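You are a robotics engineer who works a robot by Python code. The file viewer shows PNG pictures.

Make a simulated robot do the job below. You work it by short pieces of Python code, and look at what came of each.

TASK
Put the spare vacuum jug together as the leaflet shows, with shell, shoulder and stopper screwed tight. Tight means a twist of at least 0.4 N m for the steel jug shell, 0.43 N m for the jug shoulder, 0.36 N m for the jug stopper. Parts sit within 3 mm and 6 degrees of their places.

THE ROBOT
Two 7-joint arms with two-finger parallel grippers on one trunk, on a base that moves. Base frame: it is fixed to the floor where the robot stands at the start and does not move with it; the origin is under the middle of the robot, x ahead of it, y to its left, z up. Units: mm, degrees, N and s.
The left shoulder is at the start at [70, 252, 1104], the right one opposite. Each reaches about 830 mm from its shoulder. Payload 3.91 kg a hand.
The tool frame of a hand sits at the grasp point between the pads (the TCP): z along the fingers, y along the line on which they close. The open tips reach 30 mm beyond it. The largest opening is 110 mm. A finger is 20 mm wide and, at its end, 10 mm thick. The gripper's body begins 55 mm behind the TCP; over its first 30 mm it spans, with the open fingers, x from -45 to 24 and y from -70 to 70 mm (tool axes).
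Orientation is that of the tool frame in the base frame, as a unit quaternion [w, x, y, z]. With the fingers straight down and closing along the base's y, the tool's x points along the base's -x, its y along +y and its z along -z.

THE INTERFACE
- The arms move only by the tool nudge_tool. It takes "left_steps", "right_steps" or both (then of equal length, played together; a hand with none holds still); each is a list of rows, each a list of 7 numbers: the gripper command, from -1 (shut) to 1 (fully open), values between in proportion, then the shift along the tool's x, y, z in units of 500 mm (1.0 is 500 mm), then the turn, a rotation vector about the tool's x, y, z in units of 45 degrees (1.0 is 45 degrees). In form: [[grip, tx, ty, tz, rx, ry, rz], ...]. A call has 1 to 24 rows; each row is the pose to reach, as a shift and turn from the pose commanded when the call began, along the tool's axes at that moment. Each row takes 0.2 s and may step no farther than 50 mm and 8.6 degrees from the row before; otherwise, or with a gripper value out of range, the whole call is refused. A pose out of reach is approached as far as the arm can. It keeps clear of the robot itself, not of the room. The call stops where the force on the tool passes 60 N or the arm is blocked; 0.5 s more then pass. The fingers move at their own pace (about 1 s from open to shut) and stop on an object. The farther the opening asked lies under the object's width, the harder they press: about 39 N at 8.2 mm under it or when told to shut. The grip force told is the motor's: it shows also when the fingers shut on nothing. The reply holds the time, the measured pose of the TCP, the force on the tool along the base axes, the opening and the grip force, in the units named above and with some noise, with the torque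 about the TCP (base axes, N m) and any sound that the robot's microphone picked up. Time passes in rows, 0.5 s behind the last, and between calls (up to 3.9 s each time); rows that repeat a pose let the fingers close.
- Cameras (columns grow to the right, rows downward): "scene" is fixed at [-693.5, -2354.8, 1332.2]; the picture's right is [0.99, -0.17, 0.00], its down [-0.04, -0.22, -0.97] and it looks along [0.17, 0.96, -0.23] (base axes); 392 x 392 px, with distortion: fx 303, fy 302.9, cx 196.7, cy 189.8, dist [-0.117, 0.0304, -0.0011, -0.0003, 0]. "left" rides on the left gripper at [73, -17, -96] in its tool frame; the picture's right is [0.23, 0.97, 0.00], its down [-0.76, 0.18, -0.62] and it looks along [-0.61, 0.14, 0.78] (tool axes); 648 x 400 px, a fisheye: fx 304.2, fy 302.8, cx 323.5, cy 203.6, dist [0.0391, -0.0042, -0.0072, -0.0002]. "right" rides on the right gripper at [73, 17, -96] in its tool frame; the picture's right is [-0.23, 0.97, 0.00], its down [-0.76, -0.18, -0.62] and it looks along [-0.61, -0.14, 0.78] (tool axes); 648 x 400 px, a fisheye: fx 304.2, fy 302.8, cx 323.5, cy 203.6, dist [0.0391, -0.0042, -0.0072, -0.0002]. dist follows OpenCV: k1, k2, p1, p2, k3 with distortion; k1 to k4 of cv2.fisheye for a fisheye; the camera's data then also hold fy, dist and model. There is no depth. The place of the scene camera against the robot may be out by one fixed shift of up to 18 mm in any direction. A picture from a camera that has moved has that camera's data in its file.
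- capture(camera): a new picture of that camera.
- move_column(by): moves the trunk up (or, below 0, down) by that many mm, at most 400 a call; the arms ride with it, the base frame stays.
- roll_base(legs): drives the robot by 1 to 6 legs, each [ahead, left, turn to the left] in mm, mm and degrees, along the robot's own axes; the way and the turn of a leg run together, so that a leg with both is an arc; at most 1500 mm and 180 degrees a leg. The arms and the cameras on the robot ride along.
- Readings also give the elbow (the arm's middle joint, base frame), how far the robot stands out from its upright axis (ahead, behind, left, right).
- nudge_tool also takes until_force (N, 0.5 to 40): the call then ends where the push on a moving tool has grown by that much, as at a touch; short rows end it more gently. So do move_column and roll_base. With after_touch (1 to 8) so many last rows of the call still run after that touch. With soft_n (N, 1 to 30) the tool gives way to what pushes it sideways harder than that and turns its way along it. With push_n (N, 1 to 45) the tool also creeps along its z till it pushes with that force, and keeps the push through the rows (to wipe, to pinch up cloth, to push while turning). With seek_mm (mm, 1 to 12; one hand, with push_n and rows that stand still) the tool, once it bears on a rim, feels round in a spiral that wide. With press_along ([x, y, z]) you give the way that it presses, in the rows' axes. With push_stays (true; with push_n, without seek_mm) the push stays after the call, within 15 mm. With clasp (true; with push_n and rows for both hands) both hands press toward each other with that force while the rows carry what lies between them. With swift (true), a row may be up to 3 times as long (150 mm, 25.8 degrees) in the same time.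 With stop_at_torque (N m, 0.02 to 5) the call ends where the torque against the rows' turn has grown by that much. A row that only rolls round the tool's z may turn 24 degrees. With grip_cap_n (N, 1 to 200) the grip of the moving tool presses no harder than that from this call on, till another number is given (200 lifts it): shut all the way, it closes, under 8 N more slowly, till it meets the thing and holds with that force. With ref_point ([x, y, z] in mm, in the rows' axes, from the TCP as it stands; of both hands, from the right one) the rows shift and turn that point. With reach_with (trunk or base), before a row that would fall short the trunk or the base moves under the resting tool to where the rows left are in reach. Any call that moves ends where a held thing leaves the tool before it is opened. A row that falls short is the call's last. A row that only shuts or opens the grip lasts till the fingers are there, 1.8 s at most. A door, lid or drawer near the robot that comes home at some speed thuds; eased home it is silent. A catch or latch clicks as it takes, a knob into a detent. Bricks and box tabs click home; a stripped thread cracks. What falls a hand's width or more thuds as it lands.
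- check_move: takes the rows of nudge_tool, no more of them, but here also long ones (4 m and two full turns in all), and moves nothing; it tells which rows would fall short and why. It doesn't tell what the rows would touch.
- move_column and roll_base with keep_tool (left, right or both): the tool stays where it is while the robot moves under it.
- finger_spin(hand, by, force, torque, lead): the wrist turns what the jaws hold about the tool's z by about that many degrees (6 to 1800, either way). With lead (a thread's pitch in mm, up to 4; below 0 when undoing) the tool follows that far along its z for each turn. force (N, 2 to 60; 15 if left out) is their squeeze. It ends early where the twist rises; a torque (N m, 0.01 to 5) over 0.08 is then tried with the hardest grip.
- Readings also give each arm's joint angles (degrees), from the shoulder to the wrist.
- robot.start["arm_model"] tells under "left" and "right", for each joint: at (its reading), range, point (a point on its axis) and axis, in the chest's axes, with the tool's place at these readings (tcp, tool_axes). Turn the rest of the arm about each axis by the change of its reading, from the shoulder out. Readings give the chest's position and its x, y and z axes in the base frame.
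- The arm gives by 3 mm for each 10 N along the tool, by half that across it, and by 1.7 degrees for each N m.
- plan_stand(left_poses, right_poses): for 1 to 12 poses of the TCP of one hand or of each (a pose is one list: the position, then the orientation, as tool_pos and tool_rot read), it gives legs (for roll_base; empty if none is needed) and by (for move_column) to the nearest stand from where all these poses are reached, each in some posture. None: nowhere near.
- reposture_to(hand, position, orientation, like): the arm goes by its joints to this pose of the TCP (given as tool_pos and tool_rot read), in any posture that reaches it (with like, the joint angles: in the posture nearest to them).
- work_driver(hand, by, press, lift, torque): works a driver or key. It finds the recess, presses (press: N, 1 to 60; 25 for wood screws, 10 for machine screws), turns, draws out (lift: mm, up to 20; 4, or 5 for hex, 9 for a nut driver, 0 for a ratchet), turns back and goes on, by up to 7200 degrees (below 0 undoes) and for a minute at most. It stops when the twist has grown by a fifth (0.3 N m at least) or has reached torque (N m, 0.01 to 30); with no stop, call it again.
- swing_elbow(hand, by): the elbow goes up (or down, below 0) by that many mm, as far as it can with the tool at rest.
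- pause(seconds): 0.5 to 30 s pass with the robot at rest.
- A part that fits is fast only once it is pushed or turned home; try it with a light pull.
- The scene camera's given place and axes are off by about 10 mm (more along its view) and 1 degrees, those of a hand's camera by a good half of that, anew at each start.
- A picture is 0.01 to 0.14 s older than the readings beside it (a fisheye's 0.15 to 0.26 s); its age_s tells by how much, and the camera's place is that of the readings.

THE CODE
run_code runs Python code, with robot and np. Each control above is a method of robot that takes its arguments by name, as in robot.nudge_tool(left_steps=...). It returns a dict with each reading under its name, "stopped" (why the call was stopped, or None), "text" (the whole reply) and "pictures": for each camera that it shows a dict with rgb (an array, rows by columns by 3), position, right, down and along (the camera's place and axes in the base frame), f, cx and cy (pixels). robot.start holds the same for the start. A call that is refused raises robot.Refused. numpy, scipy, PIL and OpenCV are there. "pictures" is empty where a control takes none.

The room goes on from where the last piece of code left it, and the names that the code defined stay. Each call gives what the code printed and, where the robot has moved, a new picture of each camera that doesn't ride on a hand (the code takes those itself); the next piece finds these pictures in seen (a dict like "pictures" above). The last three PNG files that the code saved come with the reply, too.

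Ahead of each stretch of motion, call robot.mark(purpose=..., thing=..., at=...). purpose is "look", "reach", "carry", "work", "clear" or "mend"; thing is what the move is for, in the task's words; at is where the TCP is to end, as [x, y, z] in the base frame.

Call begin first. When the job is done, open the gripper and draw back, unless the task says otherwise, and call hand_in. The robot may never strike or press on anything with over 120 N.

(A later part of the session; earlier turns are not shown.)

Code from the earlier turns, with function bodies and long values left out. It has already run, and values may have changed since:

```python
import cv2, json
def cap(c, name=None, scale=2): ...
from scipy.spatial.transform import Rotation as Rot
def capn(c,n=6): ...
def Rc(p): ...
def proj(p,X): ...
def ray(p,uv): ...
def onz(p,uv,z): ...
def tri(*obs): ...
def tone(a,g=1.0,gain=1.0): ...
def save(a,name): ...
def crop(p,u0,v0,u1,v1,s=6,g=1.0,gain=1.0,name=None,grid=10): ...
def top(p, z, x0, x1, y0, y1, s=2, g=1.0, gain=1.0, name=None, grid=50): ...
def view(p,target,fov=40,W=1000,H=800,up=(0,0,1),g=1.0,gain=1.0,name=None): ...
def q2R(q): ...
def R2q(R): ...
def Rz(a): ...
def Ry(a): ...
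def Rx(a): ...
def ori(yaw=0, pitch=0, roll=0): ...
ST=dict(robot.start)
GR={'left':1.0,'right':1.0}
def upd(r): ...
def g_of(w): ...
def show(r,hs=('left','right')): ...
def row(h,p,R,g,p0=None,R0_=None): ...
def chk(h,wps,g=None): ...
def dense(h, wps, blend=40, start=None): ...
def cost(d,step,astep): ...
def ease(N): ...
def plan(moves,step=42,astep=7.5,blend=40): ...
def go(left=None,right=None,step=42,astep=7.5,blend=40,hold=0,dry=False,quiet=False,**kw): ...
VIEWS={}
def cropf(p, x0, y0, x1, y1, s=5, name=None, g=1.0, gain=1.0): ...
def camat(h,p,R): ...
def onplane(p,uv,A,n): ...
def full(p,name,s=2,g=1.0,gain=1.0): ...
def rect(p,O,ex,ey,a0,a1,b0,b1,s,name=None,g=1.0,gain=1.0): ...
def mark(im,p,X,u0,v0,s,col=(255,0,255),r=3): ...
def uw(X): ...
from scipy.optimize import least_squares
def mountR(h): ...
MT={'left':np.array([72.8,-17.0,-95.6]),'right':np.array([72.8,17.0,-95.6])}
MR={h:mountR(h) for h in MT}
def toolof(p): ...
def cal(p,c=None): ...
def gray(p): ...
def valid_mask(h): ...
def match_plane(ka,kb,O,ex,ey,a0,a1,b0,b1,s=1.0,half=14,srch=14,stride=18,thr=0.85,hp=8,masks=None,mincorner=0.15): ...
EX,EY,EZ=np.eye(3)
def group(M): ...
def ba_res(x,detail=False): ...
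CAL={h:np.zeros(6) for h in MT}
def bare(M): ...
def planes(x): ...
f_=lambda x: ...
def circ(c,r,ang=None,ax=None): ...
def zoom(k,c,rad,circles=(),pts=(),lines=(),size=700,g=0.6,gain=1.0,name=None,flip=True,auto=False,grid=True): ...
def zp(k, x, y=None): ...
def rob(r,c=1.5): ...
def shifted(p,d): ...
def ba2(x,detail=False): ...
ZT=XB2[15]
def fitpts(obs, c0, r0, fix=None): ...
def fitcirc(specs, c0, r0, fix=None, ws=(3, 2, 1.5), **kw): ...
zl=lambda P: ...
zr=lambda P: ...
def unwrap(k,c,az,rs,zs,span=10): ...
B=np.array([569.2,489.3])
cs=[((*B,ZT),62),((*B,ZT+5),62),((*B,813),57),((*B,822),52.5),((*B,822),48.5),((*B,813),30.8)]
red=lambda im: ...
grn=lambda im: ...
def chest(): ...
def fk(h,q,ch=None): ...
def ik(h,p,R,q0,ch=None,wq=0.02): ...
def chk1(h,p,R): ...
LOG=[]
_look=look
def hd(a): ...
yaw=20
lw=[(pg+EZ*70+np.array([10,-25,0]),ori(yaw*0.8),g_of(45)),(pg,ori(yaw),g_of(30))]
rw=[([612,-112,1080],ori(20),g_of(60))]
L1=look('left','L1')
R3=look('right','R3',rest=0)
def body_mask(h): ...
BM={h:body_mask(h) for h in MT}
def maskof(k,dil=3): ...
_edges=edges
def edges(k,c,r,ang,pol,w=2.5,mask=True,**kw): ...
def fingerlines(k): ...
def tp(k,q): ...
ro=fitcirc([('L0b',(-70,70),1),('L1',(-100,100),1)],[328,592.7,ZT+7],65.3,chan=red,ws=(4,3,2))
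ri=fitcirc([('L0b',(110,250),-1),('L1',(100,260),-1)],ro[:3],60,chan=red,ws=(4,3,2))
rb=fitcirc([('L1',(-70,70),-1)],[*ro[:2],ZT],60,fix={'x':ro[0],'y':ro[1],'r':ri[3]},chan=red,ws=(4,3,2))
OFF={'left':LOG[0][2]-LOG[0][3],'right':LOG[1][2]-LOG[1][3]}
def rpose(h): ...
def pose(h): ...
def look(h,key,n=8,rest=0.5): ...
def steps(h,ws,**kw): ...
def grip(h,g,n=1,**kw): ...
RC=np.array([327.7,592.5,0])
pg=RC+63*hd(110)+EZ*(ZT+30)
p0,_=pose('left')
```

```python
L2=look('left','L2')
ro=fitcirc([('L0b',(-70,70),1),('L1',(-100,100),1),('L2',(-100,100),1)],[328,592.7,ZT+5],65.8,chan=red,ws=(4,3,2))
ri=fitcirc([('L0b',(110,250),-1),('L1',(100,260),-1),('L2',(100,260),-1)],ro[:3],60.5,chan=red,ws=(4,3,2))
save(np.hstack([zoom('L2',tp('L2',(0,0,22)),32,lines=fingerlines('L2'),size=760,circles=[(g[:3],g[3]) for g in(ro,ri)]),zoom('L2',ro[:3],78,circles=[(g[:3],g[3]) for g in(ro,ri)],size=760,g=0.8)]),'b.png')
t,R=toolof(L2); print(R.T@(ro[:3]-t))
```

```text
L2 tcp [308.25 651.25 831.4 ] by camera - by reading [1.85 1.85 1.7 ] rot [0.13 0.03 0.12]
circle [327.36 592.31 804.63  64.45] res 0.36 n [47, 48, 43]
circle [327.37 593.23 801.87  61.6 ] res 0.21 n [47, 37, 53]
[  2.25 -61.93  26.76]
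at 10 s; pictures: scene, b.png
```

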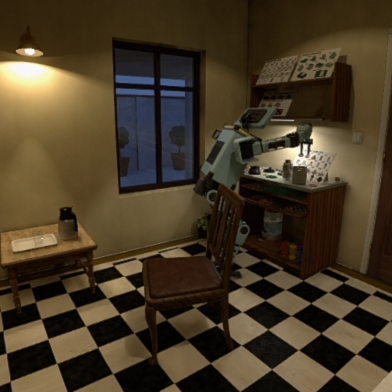

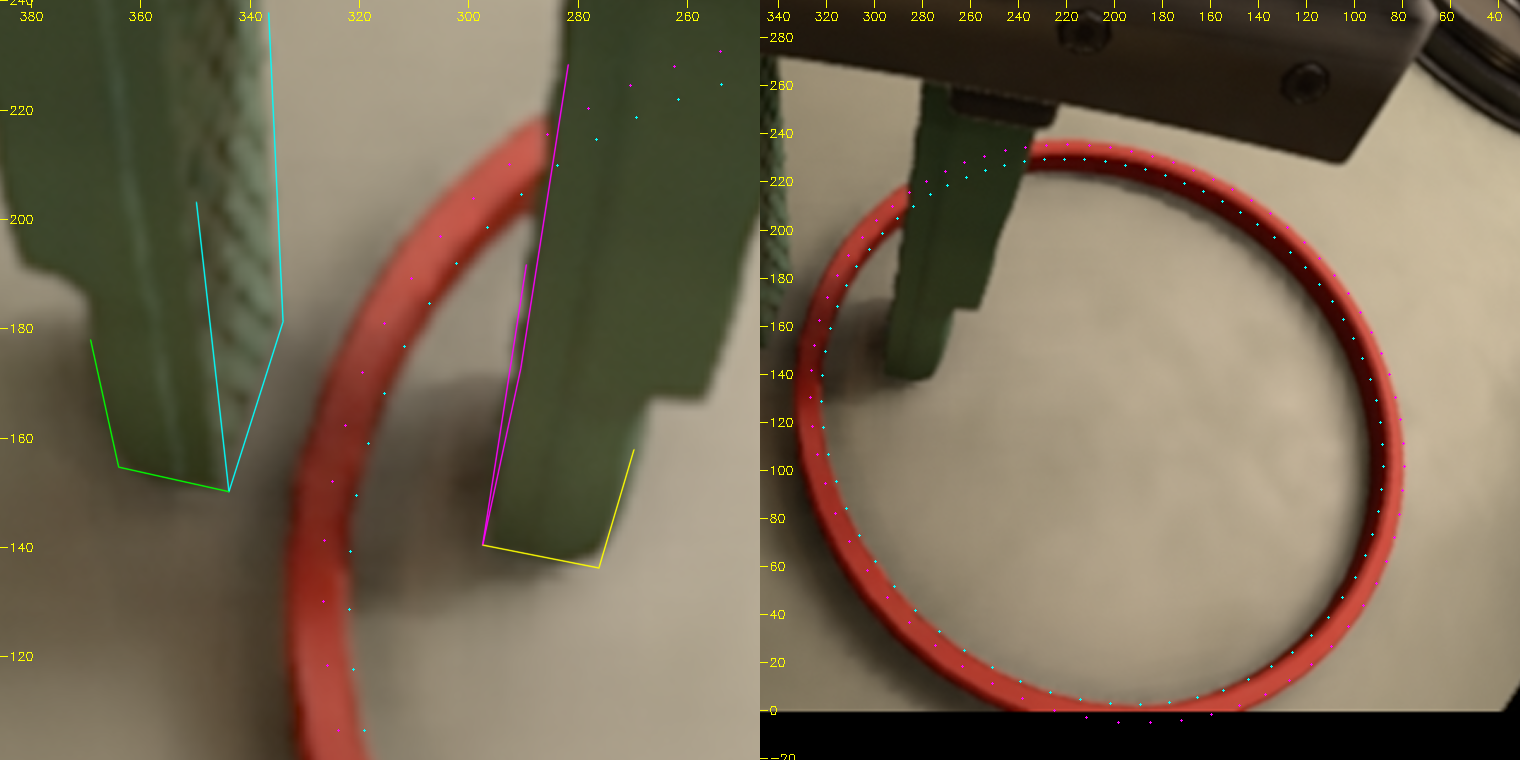

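```python
MODE={'p':1.0,'r':1.0}
def toolof(p):
    h=p['hand']; q=p.get('raw',p); Rc_=Rc(q)@MR[h].T; tc=q['position']-Rc_@MT[h]
    tr,Rr=q['tool']; u,s_,vt=np.linalg.svd(Rr); Rr=u@vt
    R=Rot.from_rotvec(MODE['r']*Rot.from_matrix(Rr@Rc_.T).as_rotvec()).as_matrix()@Rc_
    return tc+MODE['p']*(tr-tc),R
def cal(p,c=None):
    if isinstance(p,str): p=VIEWS[p]
    p=p.get('raw',p); h=p['hand']
    c=CAL[h] if c is None else c
    t,Rt=toolof(p); R=Rt@MR[h]; q=dict(p); q['raw']=p
    q['position']=t+Rt@MT[h]+R@c[:3]; R2_=R@Rot.from_rotvec(np.radians(c[3:])).as_matrix()
    q['right'],q['down'],q['along']=R2_.T
    return q
for mp,mr in((0,0),(0.5,0.5),(1,0),(1,1)):
    MODE.update(p=mp,r=mr); print('mode',mp,mr)
    for k in('L0b','L1','L2'):
        fitcirc([(k,(-100,100),1)],[327.5,592,804],65.5,fix={'z':804},chan=red,ws=(5,3,2))
```

```text
mode 0 0
circle [327.52 591.77 804.    65.2 ] res 0.0 n [67]
circle [325.65 593.21 804.    65.54] res 0.0 n [50]
circle [327.48 593.42 804.    66.13] res 0.08 n [46]
mode 0.5 0.5
circle [326.82 591.   804.    65.28] res 0.01 n [67]
circle [325.36 592.51 804.    65.26] res 0.0 n [50]
circle [325.99 592.52 804.    65.72] res 0.08 n [46]
mode 1 0
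circle [325.92 590.5  804.    65.37] res 0.01 n [67]
circle [324.95 592.01 804.    64.93] res 0.01 n [50]
circle [324.47 591.84 804.    65.22] res 0.08 n [46]
mode 1 1
circle [326.13 590.22 804.    65.36] res 0.01 n [67]
circle [325.07 591.81 804.    64.97] res 0.01 n [50]
circle [324.5  591.63 804.    65.31] res 0.07 n [46]
at 10 s; pictures: none, as the robot has not moved
```

```python
MODE.update(p=1.0,r=0.6); OFF={'left':np.zeros(3),'right':np.zeros(3)}; ZT=799.0
def look(h,key,n=8,rest=0.5):
    if rest: upd(robot.pause(seconds=rest))
    p=_look(h,key,n)
    if h!='scene': p['tool']=rpose(h)
    return p
# base, measured anew in the readings' frame
def dark(im): return im.mean(2)
b1=fitcirc([('L0b',(-180,180),2),('R0',(-180,180),2)],[568,488,813],30.8,ws=(3,2,1.5))
b2=fitcirc([('L0b',(-70,70),1),('R0',(-70,70),1),('L1',(-70,70),1),('R3',(-70,70),1)],[568,488,822],52.5,ws=(3,2,1.5))
p0,R=pose('left')
robot.mark(purpose='reach',thing='red base ring',at=p0.tolist())
steps('left',[(p0+hd(110)*1.5+EZ*0.7,None,0.0*0-0.8),(p0+hd(110)*2+EZ*0.7,None,-1),(p0+hd(110)*2+EZ*0.7,None,-1)])
```

```text
circle [569.94 487.27 811.89  30.48] res 0.41 n [120, 114]
circle [569.86 488.02 820.47  53.25] res 0.7 n [46, 47, 32, 12]
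t 10.6 stopped: None
  left [306.4, 650.8, 831.6] z [0.0, -0.002, -1.0] yaw 19.9 F [0.4, 0.0, -0.5] T [0.0, -0.02, -0.03] open 3.5 gf 38.9 
     q [63.7, 105.8, -64.2, 96.3, 101.4, -60.5, 10.8] elb [43.8, 581.3, 1166.0]
  >> left joints allow a turn about the tool's z of: [180.0, -160.0]
at 11 s; pictures: scene
```

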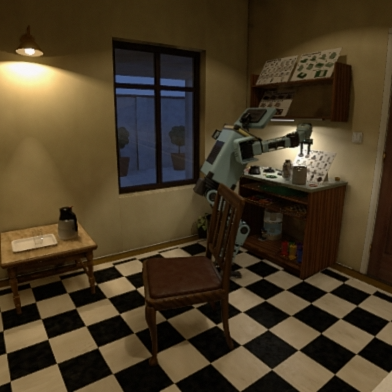

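```python
B=np.array([569.9,487.6,0])
ringT=np.array([2.0,-62.5,31.5])   # middle of the ring's underside in the tool frame
R=ori(20,0,7); pt=B+EZ*842-R@ringT
p0,R0_=pose('left')
w=[(p0+EZ*55,ori(20,0,2)),(pt+EZ*8-hd(-20)*60,R),(pt,R)]
go(left=w,dry=True)
robot.mark(purpose='carry',thing='red base ring',at=pt.tolist())
go(left=w,step=36)
L3=look('left','L3'); full(L3,'a.png',g=0.7)
```

```text
9 rows: every row is in reach
t 13.2 stopped: None
  left [551.9, 544.4, 878.6] z [-0.047, 0.117, -0.992] yaw 20.4 F [0.3, -0.2, -0.5] T [0.01, -0.01, -0.02] open 3.5 gf 38.5 
     q [89.0, 55.7, -44.3, 68.6, 60.2, -104.4, 22.7] elb [257.3, 517.9, 1017.6]
  >> left joints allow a turn about the tool's z of: [200.0, -160.0]
at 14 s; pictures: scene, a.png
```

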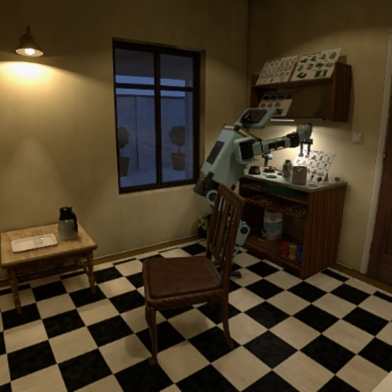

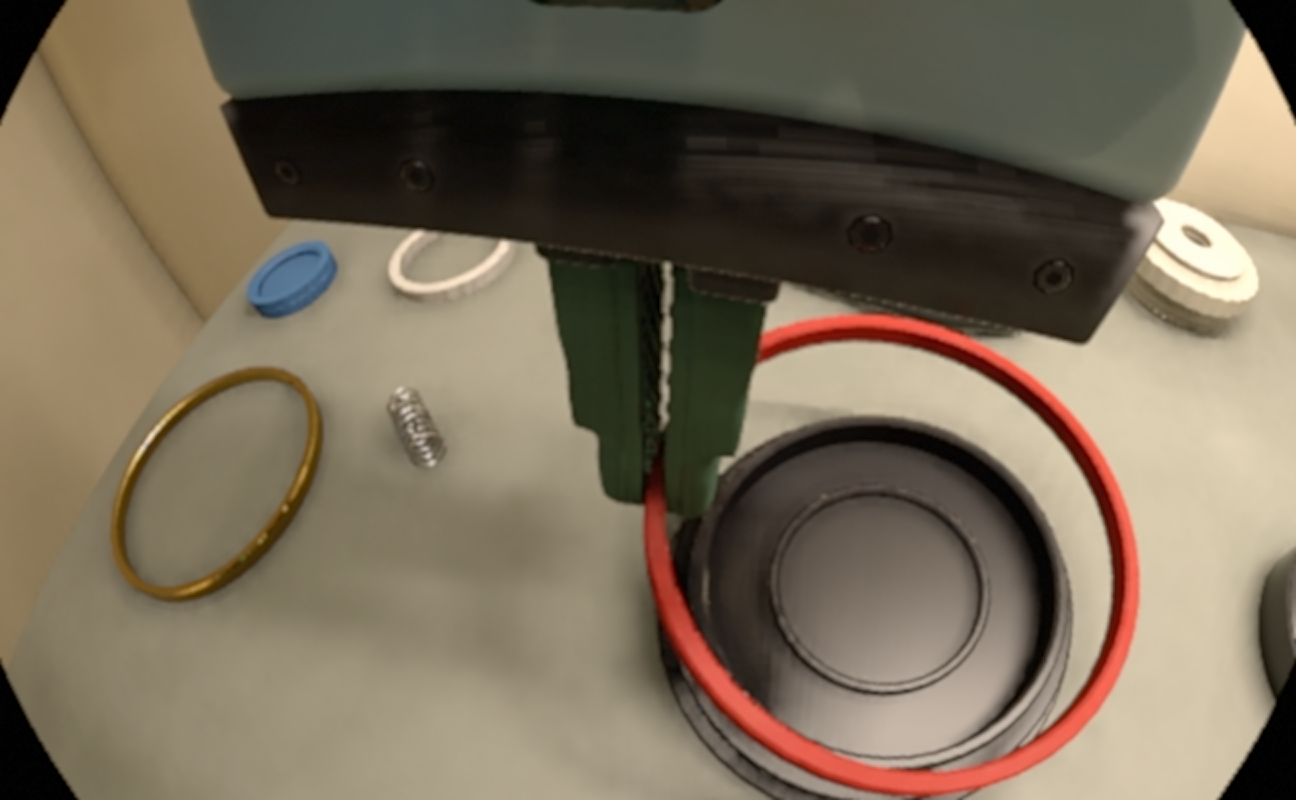

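```python
def fit3(specs,c0,r,ax0,ws=(5,3,2),free_r=False,prior=None,**kw):
    # circle with free axis; specs as in fitcirc
    ax0=np.asarray(ax0,float); e1=np.cross(EY if abs(ax0[1])<0.9 else EZ,ax0); e1/=np.linalg.norm(e1); e2=np.cross(ax0,e1)
    x=np.r_[c0,0,0,r].astype(float)
    def axof(x): a=ax0+np.radians(x[3])*e1+np.radians(x[4])*e2; return a/np.linalg.norm(a)
    for w in ws:
        obs=[]
        for k,(a0,a1),pol in specs:
            p=cal(k) if isinstance(k,str) else k; d=x[:3]-p['position']; az=np.degrees(np.arctan2(d@e2,d@e1))
            E=edges(p,x[:3],x[5],az+np.arange(a0,a1,2.),pol,w,ax=axof(x),**kw)
            if len(E)>2: obs.append((p,ray(p,E)))
        def f(y):
            a=axof(y); out=[]
            for p,d in obs:
                X=p['position']+d*((y[:3]-p['position'])@a/(d@a))[:,None]; out.append(np.linalg.norm(X-y[:3],axis=1)-y[5])
            out.append([(y[5]-r)*(0.01 if free_r else 30)])
            if prior is not None: out.append(prior(y[:3],a))
            return np.concatenate(out)
        s=least_squares(f,x,loss='soft_l1',f_scale=0.3); x=s.x
    print('circle3',x[:3],'axis',axof(x).round(4).tolist(),'r',round(x[5],2),'res',np.median(np.abs(s.fun)).round(2),[len(o[1]) for o in obs]); return x[:3],x[5],axof(x)
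t,R=toolof(L3)
redn=lambda im: -(im[...,0]-im[...,1])/(im.sum(2)+30)*300
c,r,ax=fit3([('L3',(-120,120),1)],t+R@np.array([2,-62.5,25]),65.2,-R[:,2],chan=red)
print('in tool',R.T@(c-t),R.T@ax)
c2,r2,ax2=fit3([('L3',(-120,120),1)],t+R@np.array([2,-62.5,25]),65.2,-R[:,2],chan=red,prior=lambda c,a:[3*((R.T@(c-t))[2]-25),200*(a@R[:,0]),200*(a@R[:,1])],free_r=True)
print('in tool',R.T@(c2-t),R.T@ax2)
m=maskof('L3')*(cv2.dilate((red(L3['rgb'])<-50).astype(np.uint8),np.ones((7,7)))==0)
b2=fitcirc([('L3',(-60,60),1)],[569,488,821],52.5,fix={'z':821},ws=(4,3,2),mask=m)
save(np.hstack([zoom('L3',c,78,circles=[(c,r,ax),(c2,r2,ax2)],size=770,g=0.8),zoom('L3',B+EZ*812,68,circles=[(b2[:3],b2[3])],size=770,g=0.6)]),'b.png')
```

```text
circle3 [574.39 489.23 845.03] axis [0.0442, -0.1299, 0.9905] r 65.2 res 0.05 [85]
in tool [ -2.12 -63.32  25.91] [ 0.   -0.01 -1.  ]
circle3 [573.22 490.35 846.14] axis [0.0435, -0.1164, 0.9923] r 65.15 res 0.05 [84]
in tool [ -1.41 -61.74  25.  ] [ 0. -0. -1.]
circle [566.97 490.05 821.    52.82] res 0.11 n [40]
at 14 s; pictures: b.png
```

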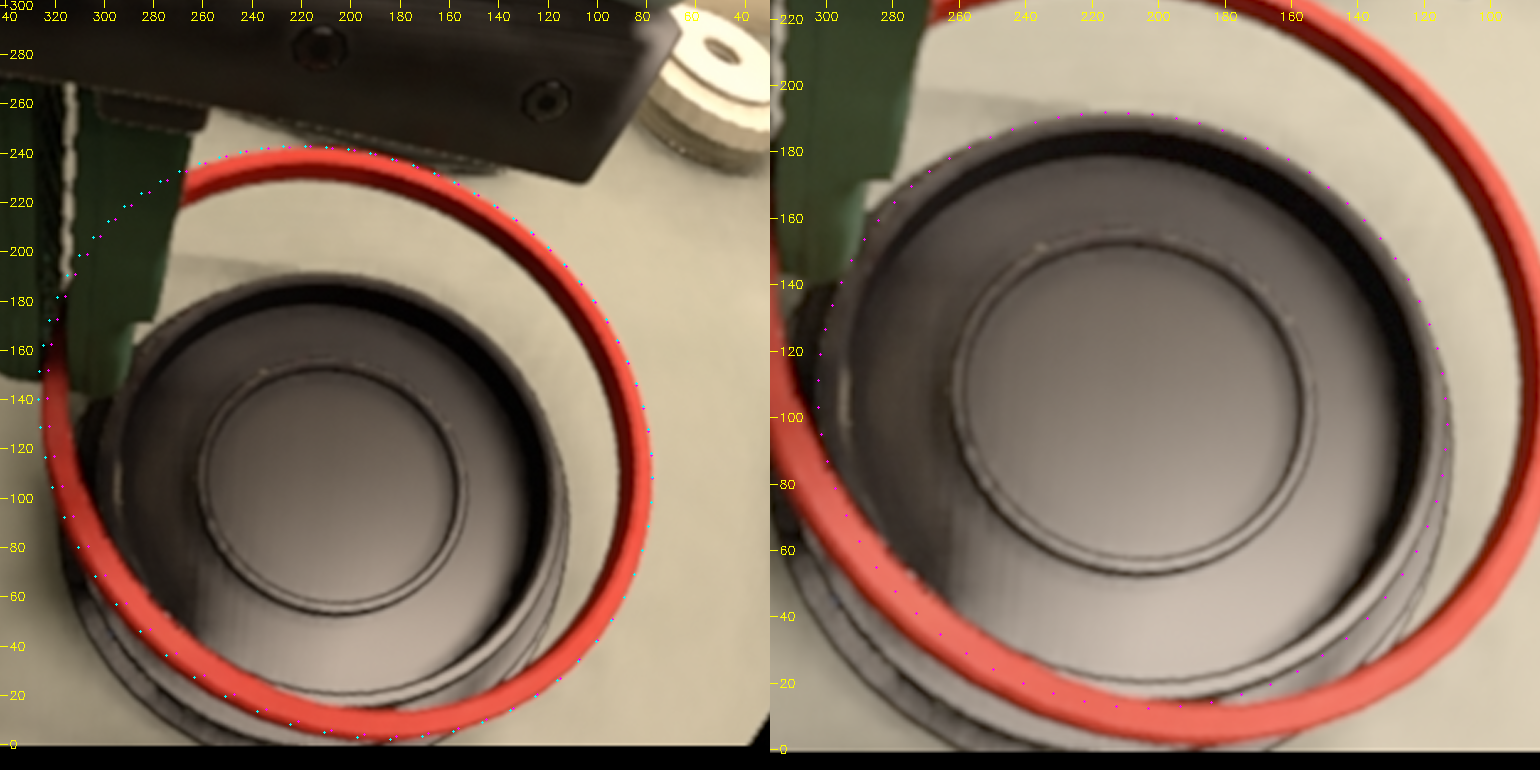

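```python
def radial(k,c,z,r0,r1,s=12,g=0.6,gain=1.0,H=360,auto=None):
    p=cal(k) if isinstance(k,str) else k; d=np.asarray(c[:2])-p['position'][:2]; az=np.arctan2(d[1],d[0])
    a,r=np.meshgrid(az+np.radians(np.linspace(-180,180,1440)),r1-np.arange(int((r1-r0)*s))/s)
    uv=proj(p,np.stack([c[0]+r*np.cos(a),c[1]+r*np.sin(a),np.full_like(a,z)],-1)).astype(np.float32)
    im=cv2.remap(p['rgb'].astype(np.float32),uv[...,0],uv[...,1],cv2.INTER_CUBIC)
    im=tone(im,g,gain).copy()
    for rr in range(int(np.ceil(r0/5)*5),int(r1)+1,5):
        y=int((r1-rr)*s); cv2.putText(im,str(rr),(2,y+4),0,0.4,(255,255,0),1)
        for x in range(0,1441,60): cv2.line(im,(x-3,y),(x+3,y),(0,255,255),1)
    for a_ in range(-150,180,30): cv2.putText(im,str(a_),(int((a_+180)*4)-10,12),0,0.4,(255,255,0),1)
    return im
rid=fitcirc([('L3',(-70,70),2)],[568,488,813],30,fix={'z':813},ws=(4,3,2),mask=m)
bi=fitcirc([('L3',(-90,90),1)],[568,488,821],49,fix={'z':821},ws=(3,2,1.5),mask=m)
bi=fitcirc([('L3',(-90,90),1),('L3',(140,230),2)],bi[:3],bi[3],fix={'z':821},ws=(3,2,1.5),mask=m)
save(radial('L3',bi[:2],821,22,72,s=16),'a.png')
```

```text
circle [564.03 489.18 813.    31.51] res 0.29 n [41]
circle [571.68 488.51 821.    48.17] res 0.33 n [47]
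circle [571.49 488.97 821.    48.54] res 0.31 n [46, 19]
at 14 s; pictures: a.png
```

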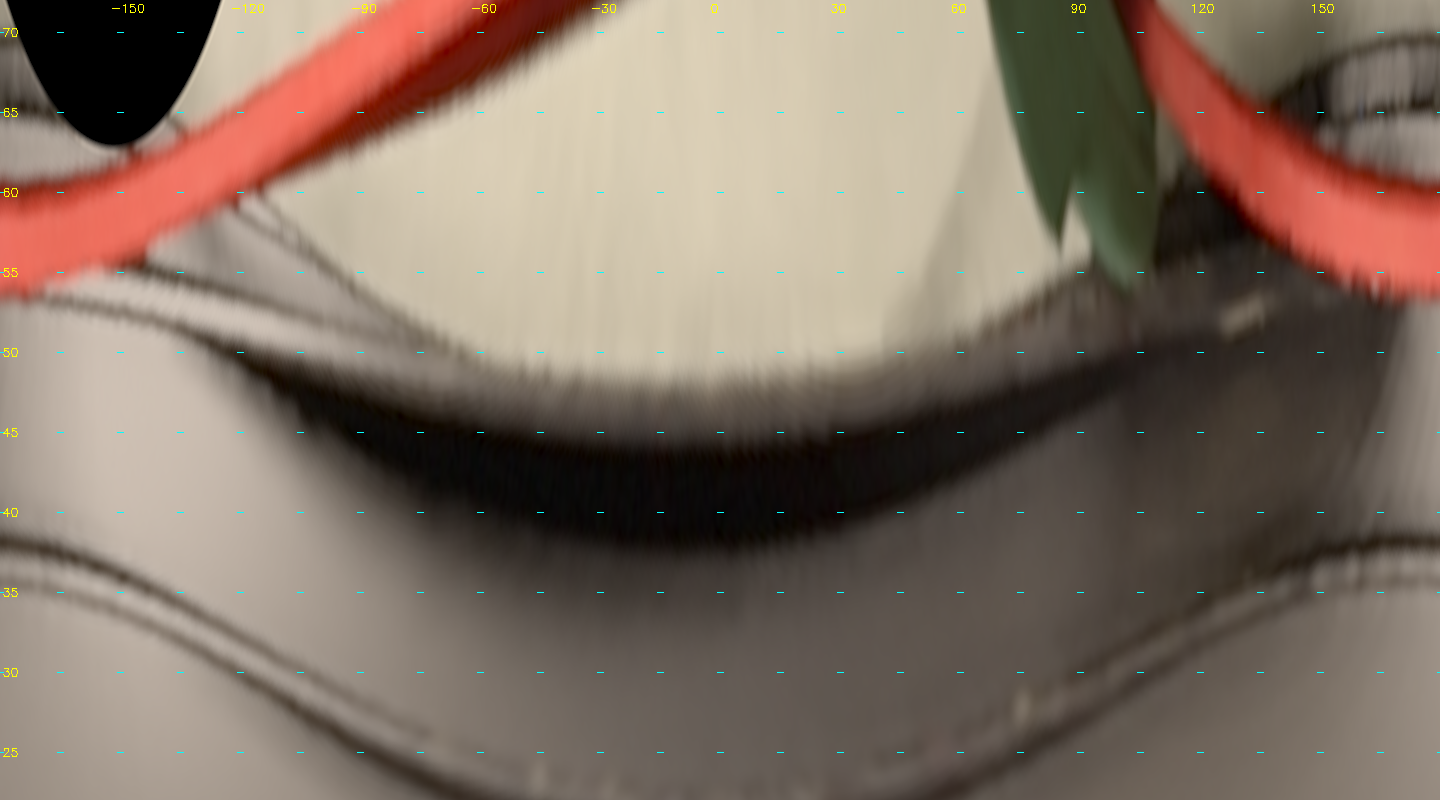

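```python
bi=fitcirc([('L3',(-90,90),1),('L3',(150,230),2)],[567.3,491,821],48.9,fix={'z':821},ws=(1.5,1.2),mask=m)
rin=fit3([('L3',(110,250),-1)],c2,60.3,ax2,ws=(3,2),chan=red,free_r=True,prior=lambda c_,a:list(5*(c_-c2))+list(300*(a-ax2)))
B=np.array([bi[0],bi[1],0]); ringT=np.array([-1.7,-62.3,31.8])
R=ori(20,0,8); pt=B+EZ*814.2-R@ringT
robot.mark(purpose='carry',thing='red base ring',at=pt.tolist())
o=-hd(110)*2.5
steps('left',[(pt+o+EZ*20,R),(pt+o+EZ*13,R),(pt+o+EZ*7,R),(pt+o+EZ*3,R),(pt+o*0.8,R),(pt+o*0.3,R),(pt,R)],until_force=4)
L4=look('left','L4'); print(pt,pose('left')[0])
t,R=toolof(L4)
m=maskof('L4')*(cv2.dilate((red(L4['rgb'])<-50).astype(np.uint8),np.ones((7,7)))==0)
bi=fitcirc([('L4',(-90,90),1),('L4',(150,230),2)],bi[:3],48.9,fix={'z':821},ws=(3,2,1.2),mask=m)
c,r,ax=fit3([('L4',(-120,120),1)],t+R@np.array([-1.7,-62.3,25.4]),65.2,-R[:,2],chan=red,prior=lambda c,a:[3*((R.T@(c-t))[2]-25.4)])
print('in tool',R.T@(c-t),R.T@ax,'underside',c-ax*6.5)
zoom('L4',B+EZ*812,80,circles=[(bi[:3],bi[3]),((*bi[:2],811.3),58.5)],size=900,g=0.6,name='a.png');
```

```text
circle [567.53 490.14 821.    48.74] res 0.08 n [42]
circle3 [573.19 490.22 846.12] axis [0.0433, -0.1166, 0.9922] r 60.22 res 0.12 [56]
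t 16.0 stopped: stopped in row 7 (left hand): the force on the tool changed by as much as was asked; the commanded pose now lies on the row's line, as far along as the tool got
  left [547.8, 542.9, 856.7] z [-0.05, 0.133, -0.99] yaw 20.2 F [-0.2, -0.8, 2.6] T [-0.02, 0.03, -0.01] open 3.5 gf 39.1 
     q [85.7, 56.2, -44.4, 70.5, 59.9, -102.2, 23.8] elb [248.9, 514.8, 1014.3]
  >> left joints allow a turn about the tool's z of: [200.0, -160.0]
  >> stopped in row 7 (left hand): the force on the tool changed by as much as was asked; the commanded pose now lies on the row's line, as far along as the tool got
[546.34 543.37 854.36] [547.8 542.9 856.7]
circle [568.77 490.28 821.    49.73] res 0.15 n [44, 3]
circle3 [568.49 489.7  822.89] axis [0.0447, -0.1212, 0.9916] r 65.2 res 0.05 [83]
in tool [ -1.14 -61.27  25.42] [ 0.    0.01 -1.  ] underside [568.2  490.49 816.45]
at 16 s; pictures: scene, a.png
```

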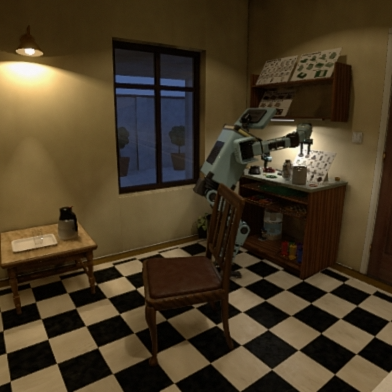

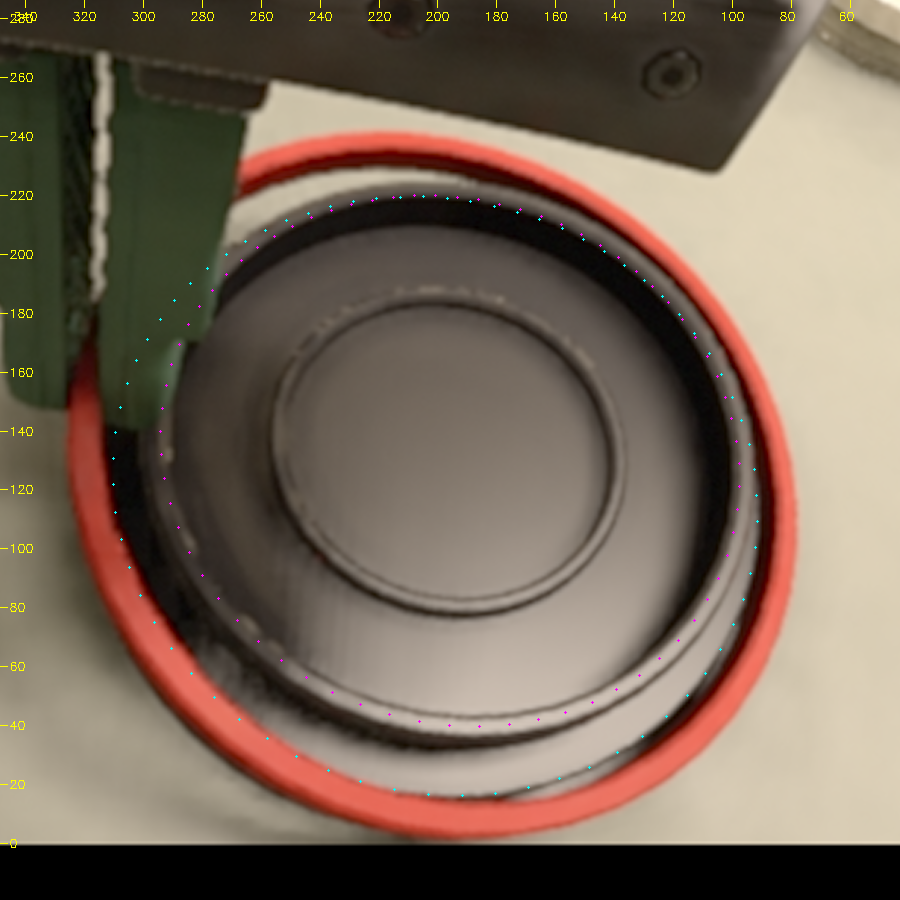

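```python
for z in(821,824.5):
    print(z)
    a=fitcirc([('L4',(-90,90),1),('L4',(-170,-120),2)],[568.7-(z-821)*0.6,490.3,z],49-(z-821)*0.3,fix={'z':z},ws=(3,2,1.2),mask=m)
    m3=maskof('L3')*(cv2.dilate((red(L3['rgb'])<-50).astype(np.uint8),np.ones((7,7)))==0)
    fitcirc([('L3',(-90,90),1),('L3',(-170,-130),2)],[567.5-(z-821)*0.6,490.3,z],48.7-(z-821)*0.3,fix={'z':z},ws=(3,2,1.2),mask=m3)
save(radial('L4',a[:2],824.5,22,72,s=16),'a.png')
```

```text
821
circle [569.45 490.41 821.    49.15] res 0.1 n [41, 15]
circle [567.51 489.34 821.    49.22] res 0.24 n [49, 9]
824.5
circle [567.21 490.5  824.5   47.82] res 0.08 n [41, 15]
circle [565.69 489.49 824.5   48.07] res 0.26 n [52, 9]
at 16 s; pictures: a.png
```

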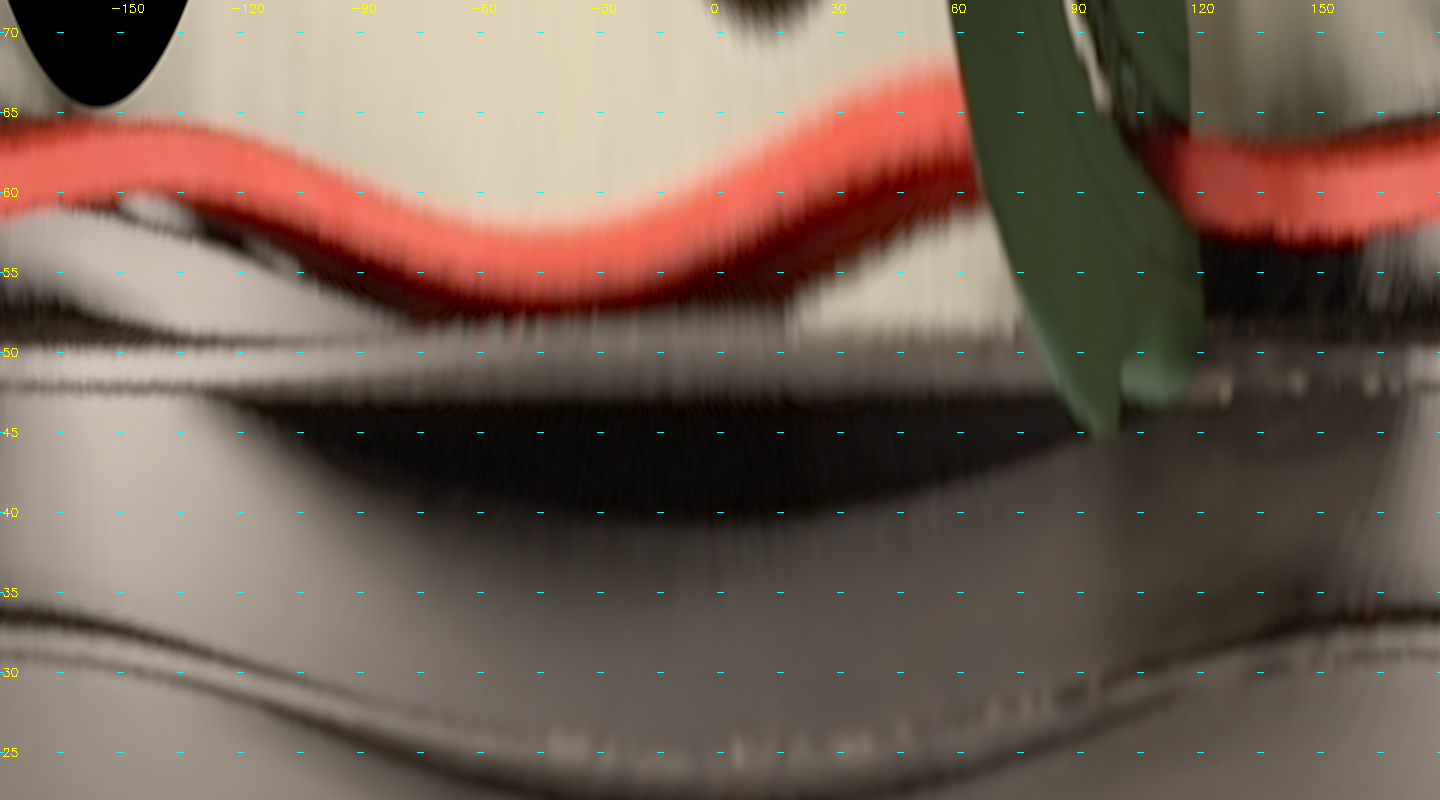

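```python
p0,R=pose('left')
robot.mark(purpose='clear',thing='red base ring',at=(p0+EZ*40).tolist())
d=np.array([-0.5,0,1.8])
steps('left',[(p0+d,R,-1),(p0+d,R,g_of(14)),(p0+d+EZ*1,R,g_of(16)),(p0+EZ*12,ori(20,0,5),g_of(22)),(p0+EZ*30,ori(20,0,2),g_of(30)),(p0+EZ*42,ori(20),g_of(36))])
L5=look('left','L5'); full(L5,'a.png',g=0.7)
```

```text
t 18.3 stopped: None
  left [546.0, 542.3, 896.7] z [0.005, -0.003, -1.0] yaw 19.6 F [0.6, 0.8, 0.3] T [0.0, -0.02, 0.02] open 35.8 gf 0.1 
     q [87.3, 58.1, -39.4, 70.5, 66.5, -104.3, 21.5] elb [243.1, 521.8, 1019.0]
  >> left joints allow a turn about the tool's z of: [190.0, -150.0]
at 19 s; pictures: scene, a.png
```

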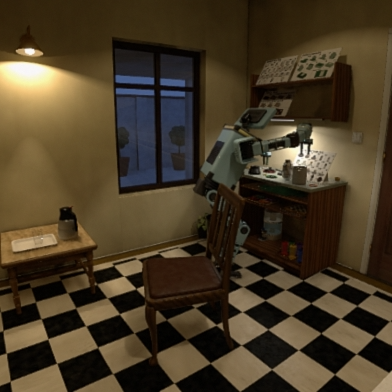

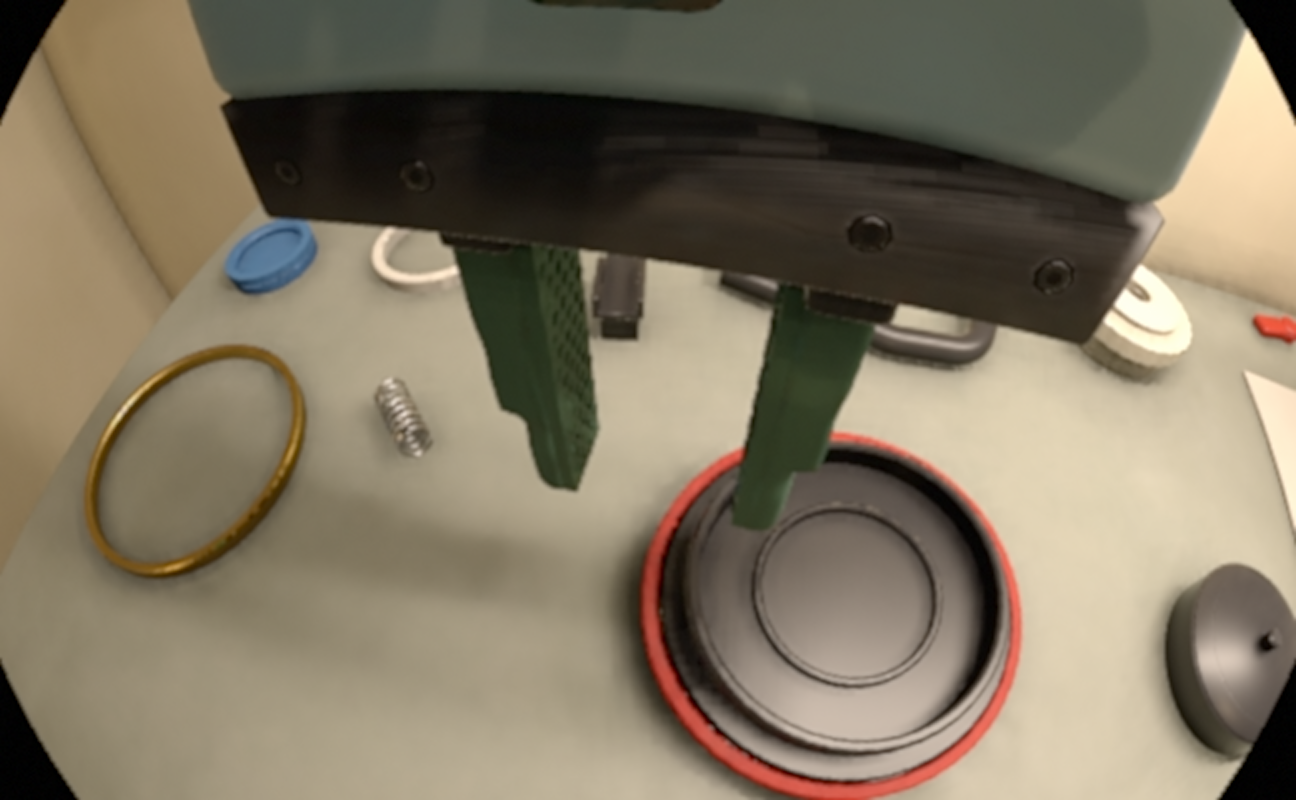

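```python
m=maskof('L5')
c,r,ax=fit3([('L5',(-110,110),1)],[568,490,810],65.2,EZ,chan=red)
ro=fitcirc([('L5',(-110,110),1)],c,65.2,fix={'r':65.2},chan=red)
for z in (822,824):
    bi=fitcirc([('L5',(-80,90),1),('L5',(-200,-120),2)],[567.5,490,z],48.5,fix={'z':z},ws=(3,2,1.2),mask=m)
save(np.hstack([zoom('L5',B+EZ*812,78,circles=[(ro[:3],ro[3]),(bi[:3],bi[3])],size=800,g=0.6),zoom('L5',[860,310,805],90,size=800,g=0.8)]),'a.png')
save(radial('L5',ro[:2],ro[2],45,75,s=20),'b.png')
print(onz(cal('L5'),(648-639,400-164),804))
```

```text
circle3 [568.94 485.28 808.67] axis [-0.0299, 0.0019, 0.9996] r 65.2 res 0.09 [85]
circle [570.27 485.17 808.86  65.2 ] res 0.16 n [57]
circle [568.6  489.63 822.    49.26] res 0.35 n [15, 14]
circle [568.42 489.31 824.    49.51] res 0.32 n [13, 12]
[905.69 244.42 804.  ]
at 19 s; pictures: a.png, b.png
```

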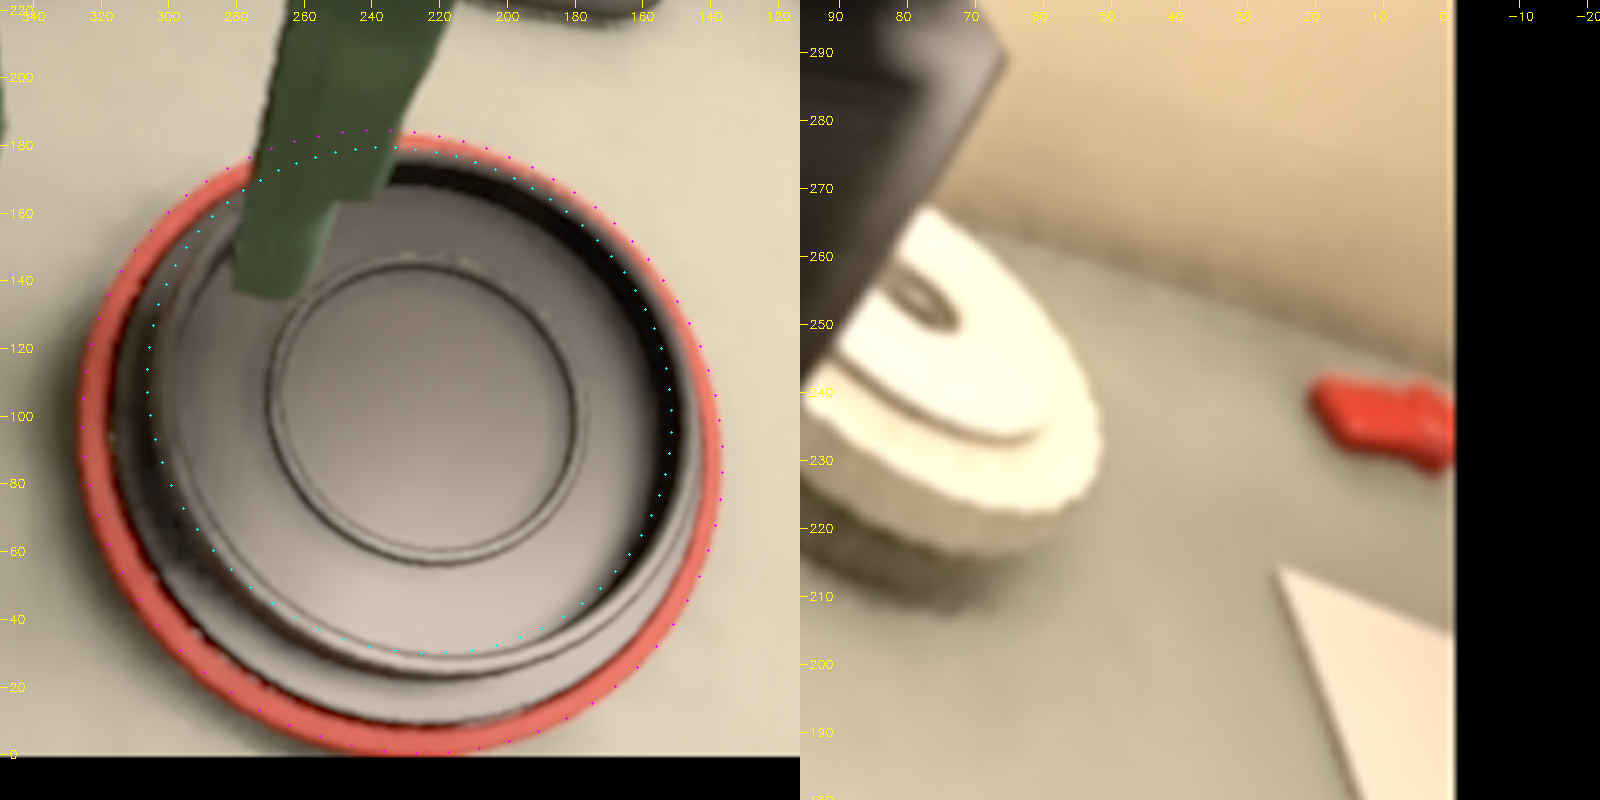

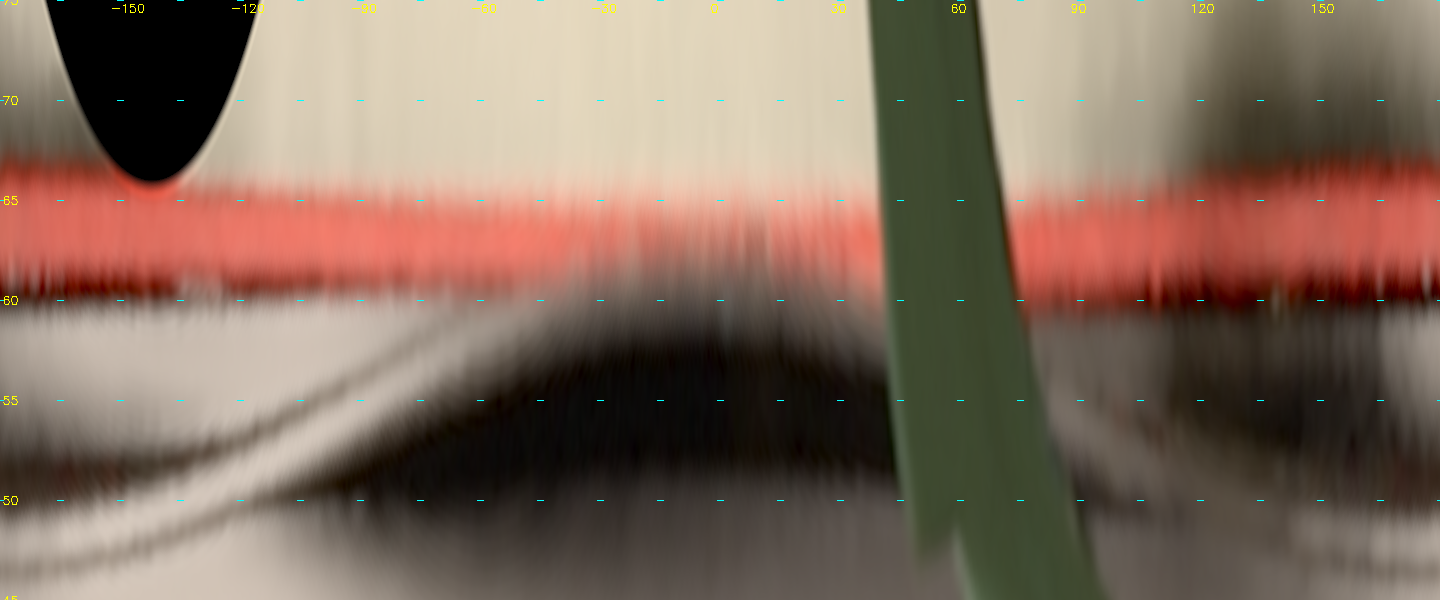

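```python
def camtool(p):
    h=p['hand']; Rc_=Rc(p)@MR[h].T; return p['position']-Rc_@MT[h],Rc_
for k,p in VIEWS.items():
    if 'hand' in p:
        t,R=camtool(p); print(k,p['tool'][0],t-p['tool'][0],Rot.from_matrix(R@p['tool'][1].T).as_rotvec(degrees=True))
blu=lambda im: -(im[...,2]-im[...,0])
Xb,e_=tri((cal('L3'),(648-146,400-138)),(cal('L5'),(648-135.5,400-126))); print(Xb,e_,onz(cal('L5'),(648-135.5,400-126),811))
save(np.hstack([zoom(k,[588,828,806],42,size=500,g=0.8) for k in('L0b','L3','L5')]),'a.png')
sh=fitcirc([('R3',(-150,150),-1)],[*onz(cal('R3'),(648-312,400-333),965)[:2],965],57,fix={'z':965},ws=(8,5,3))
save(np.hstack([zoom('R3',sh[:3],75,circles=[(sh[:3],sh[3])],size=760,g=0.7),zoom('R0',[595,-100,880],110,circles=[(sh[:3],sh[3]),((*sh[:2],ZT),58)],size=760,g=0.6)]),'b.png')
zoom('R2',sh[:3],75,circles=[(sh[:3],sh[3])],size=760,g=0.7,name='c.png');
```

```text
R0 [ 360.6   63.  1046.5] [-1.5   1.08 -0.49] [ 0.11 -0.05  0.07]
R2 [ 683.3   -3.2 1052.6] [0.89 0.31 0.19] [ 0.04  0.02 -0.13]
L0b [ 361.9  475.8 1050. ] [ 1.7   1.6  -0.88] [0.06 0.   0.12]
L1 [305.4 653.1 872.3] [-0.08  1.41  1.53] [0.08 0.07 0.07]
R3 [ 612.4 -111.4 1078.4] [-0.    1.12 -1.25] [-0.03 -0.02  0.09]
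L2 [306.4 649.4 829.7] [1.85 1.85 1.7 ] [0.13 0.03 0.12]
L3 [551.7 544.4 878.6] [ 2.89  0.16 -0.2 ] [0.02 0.05 0.02]
L4 [547.8 542.9 856.7] [0.58 0.27 0.29] [-0.14 -0.01 -0.16]
L5 [546.1 542.2 896.6] [2.14 0.21 1.23] [0.11 0.01 0.11]
[574.88 825.85 805.38] [0.51, 0.51] [572.6  816.62 811.  ]
circle [574.43 -97.94 965.    58.64] res 0.68 n [68]
at 19 s; pictures: a.png, b.png, c.png
```

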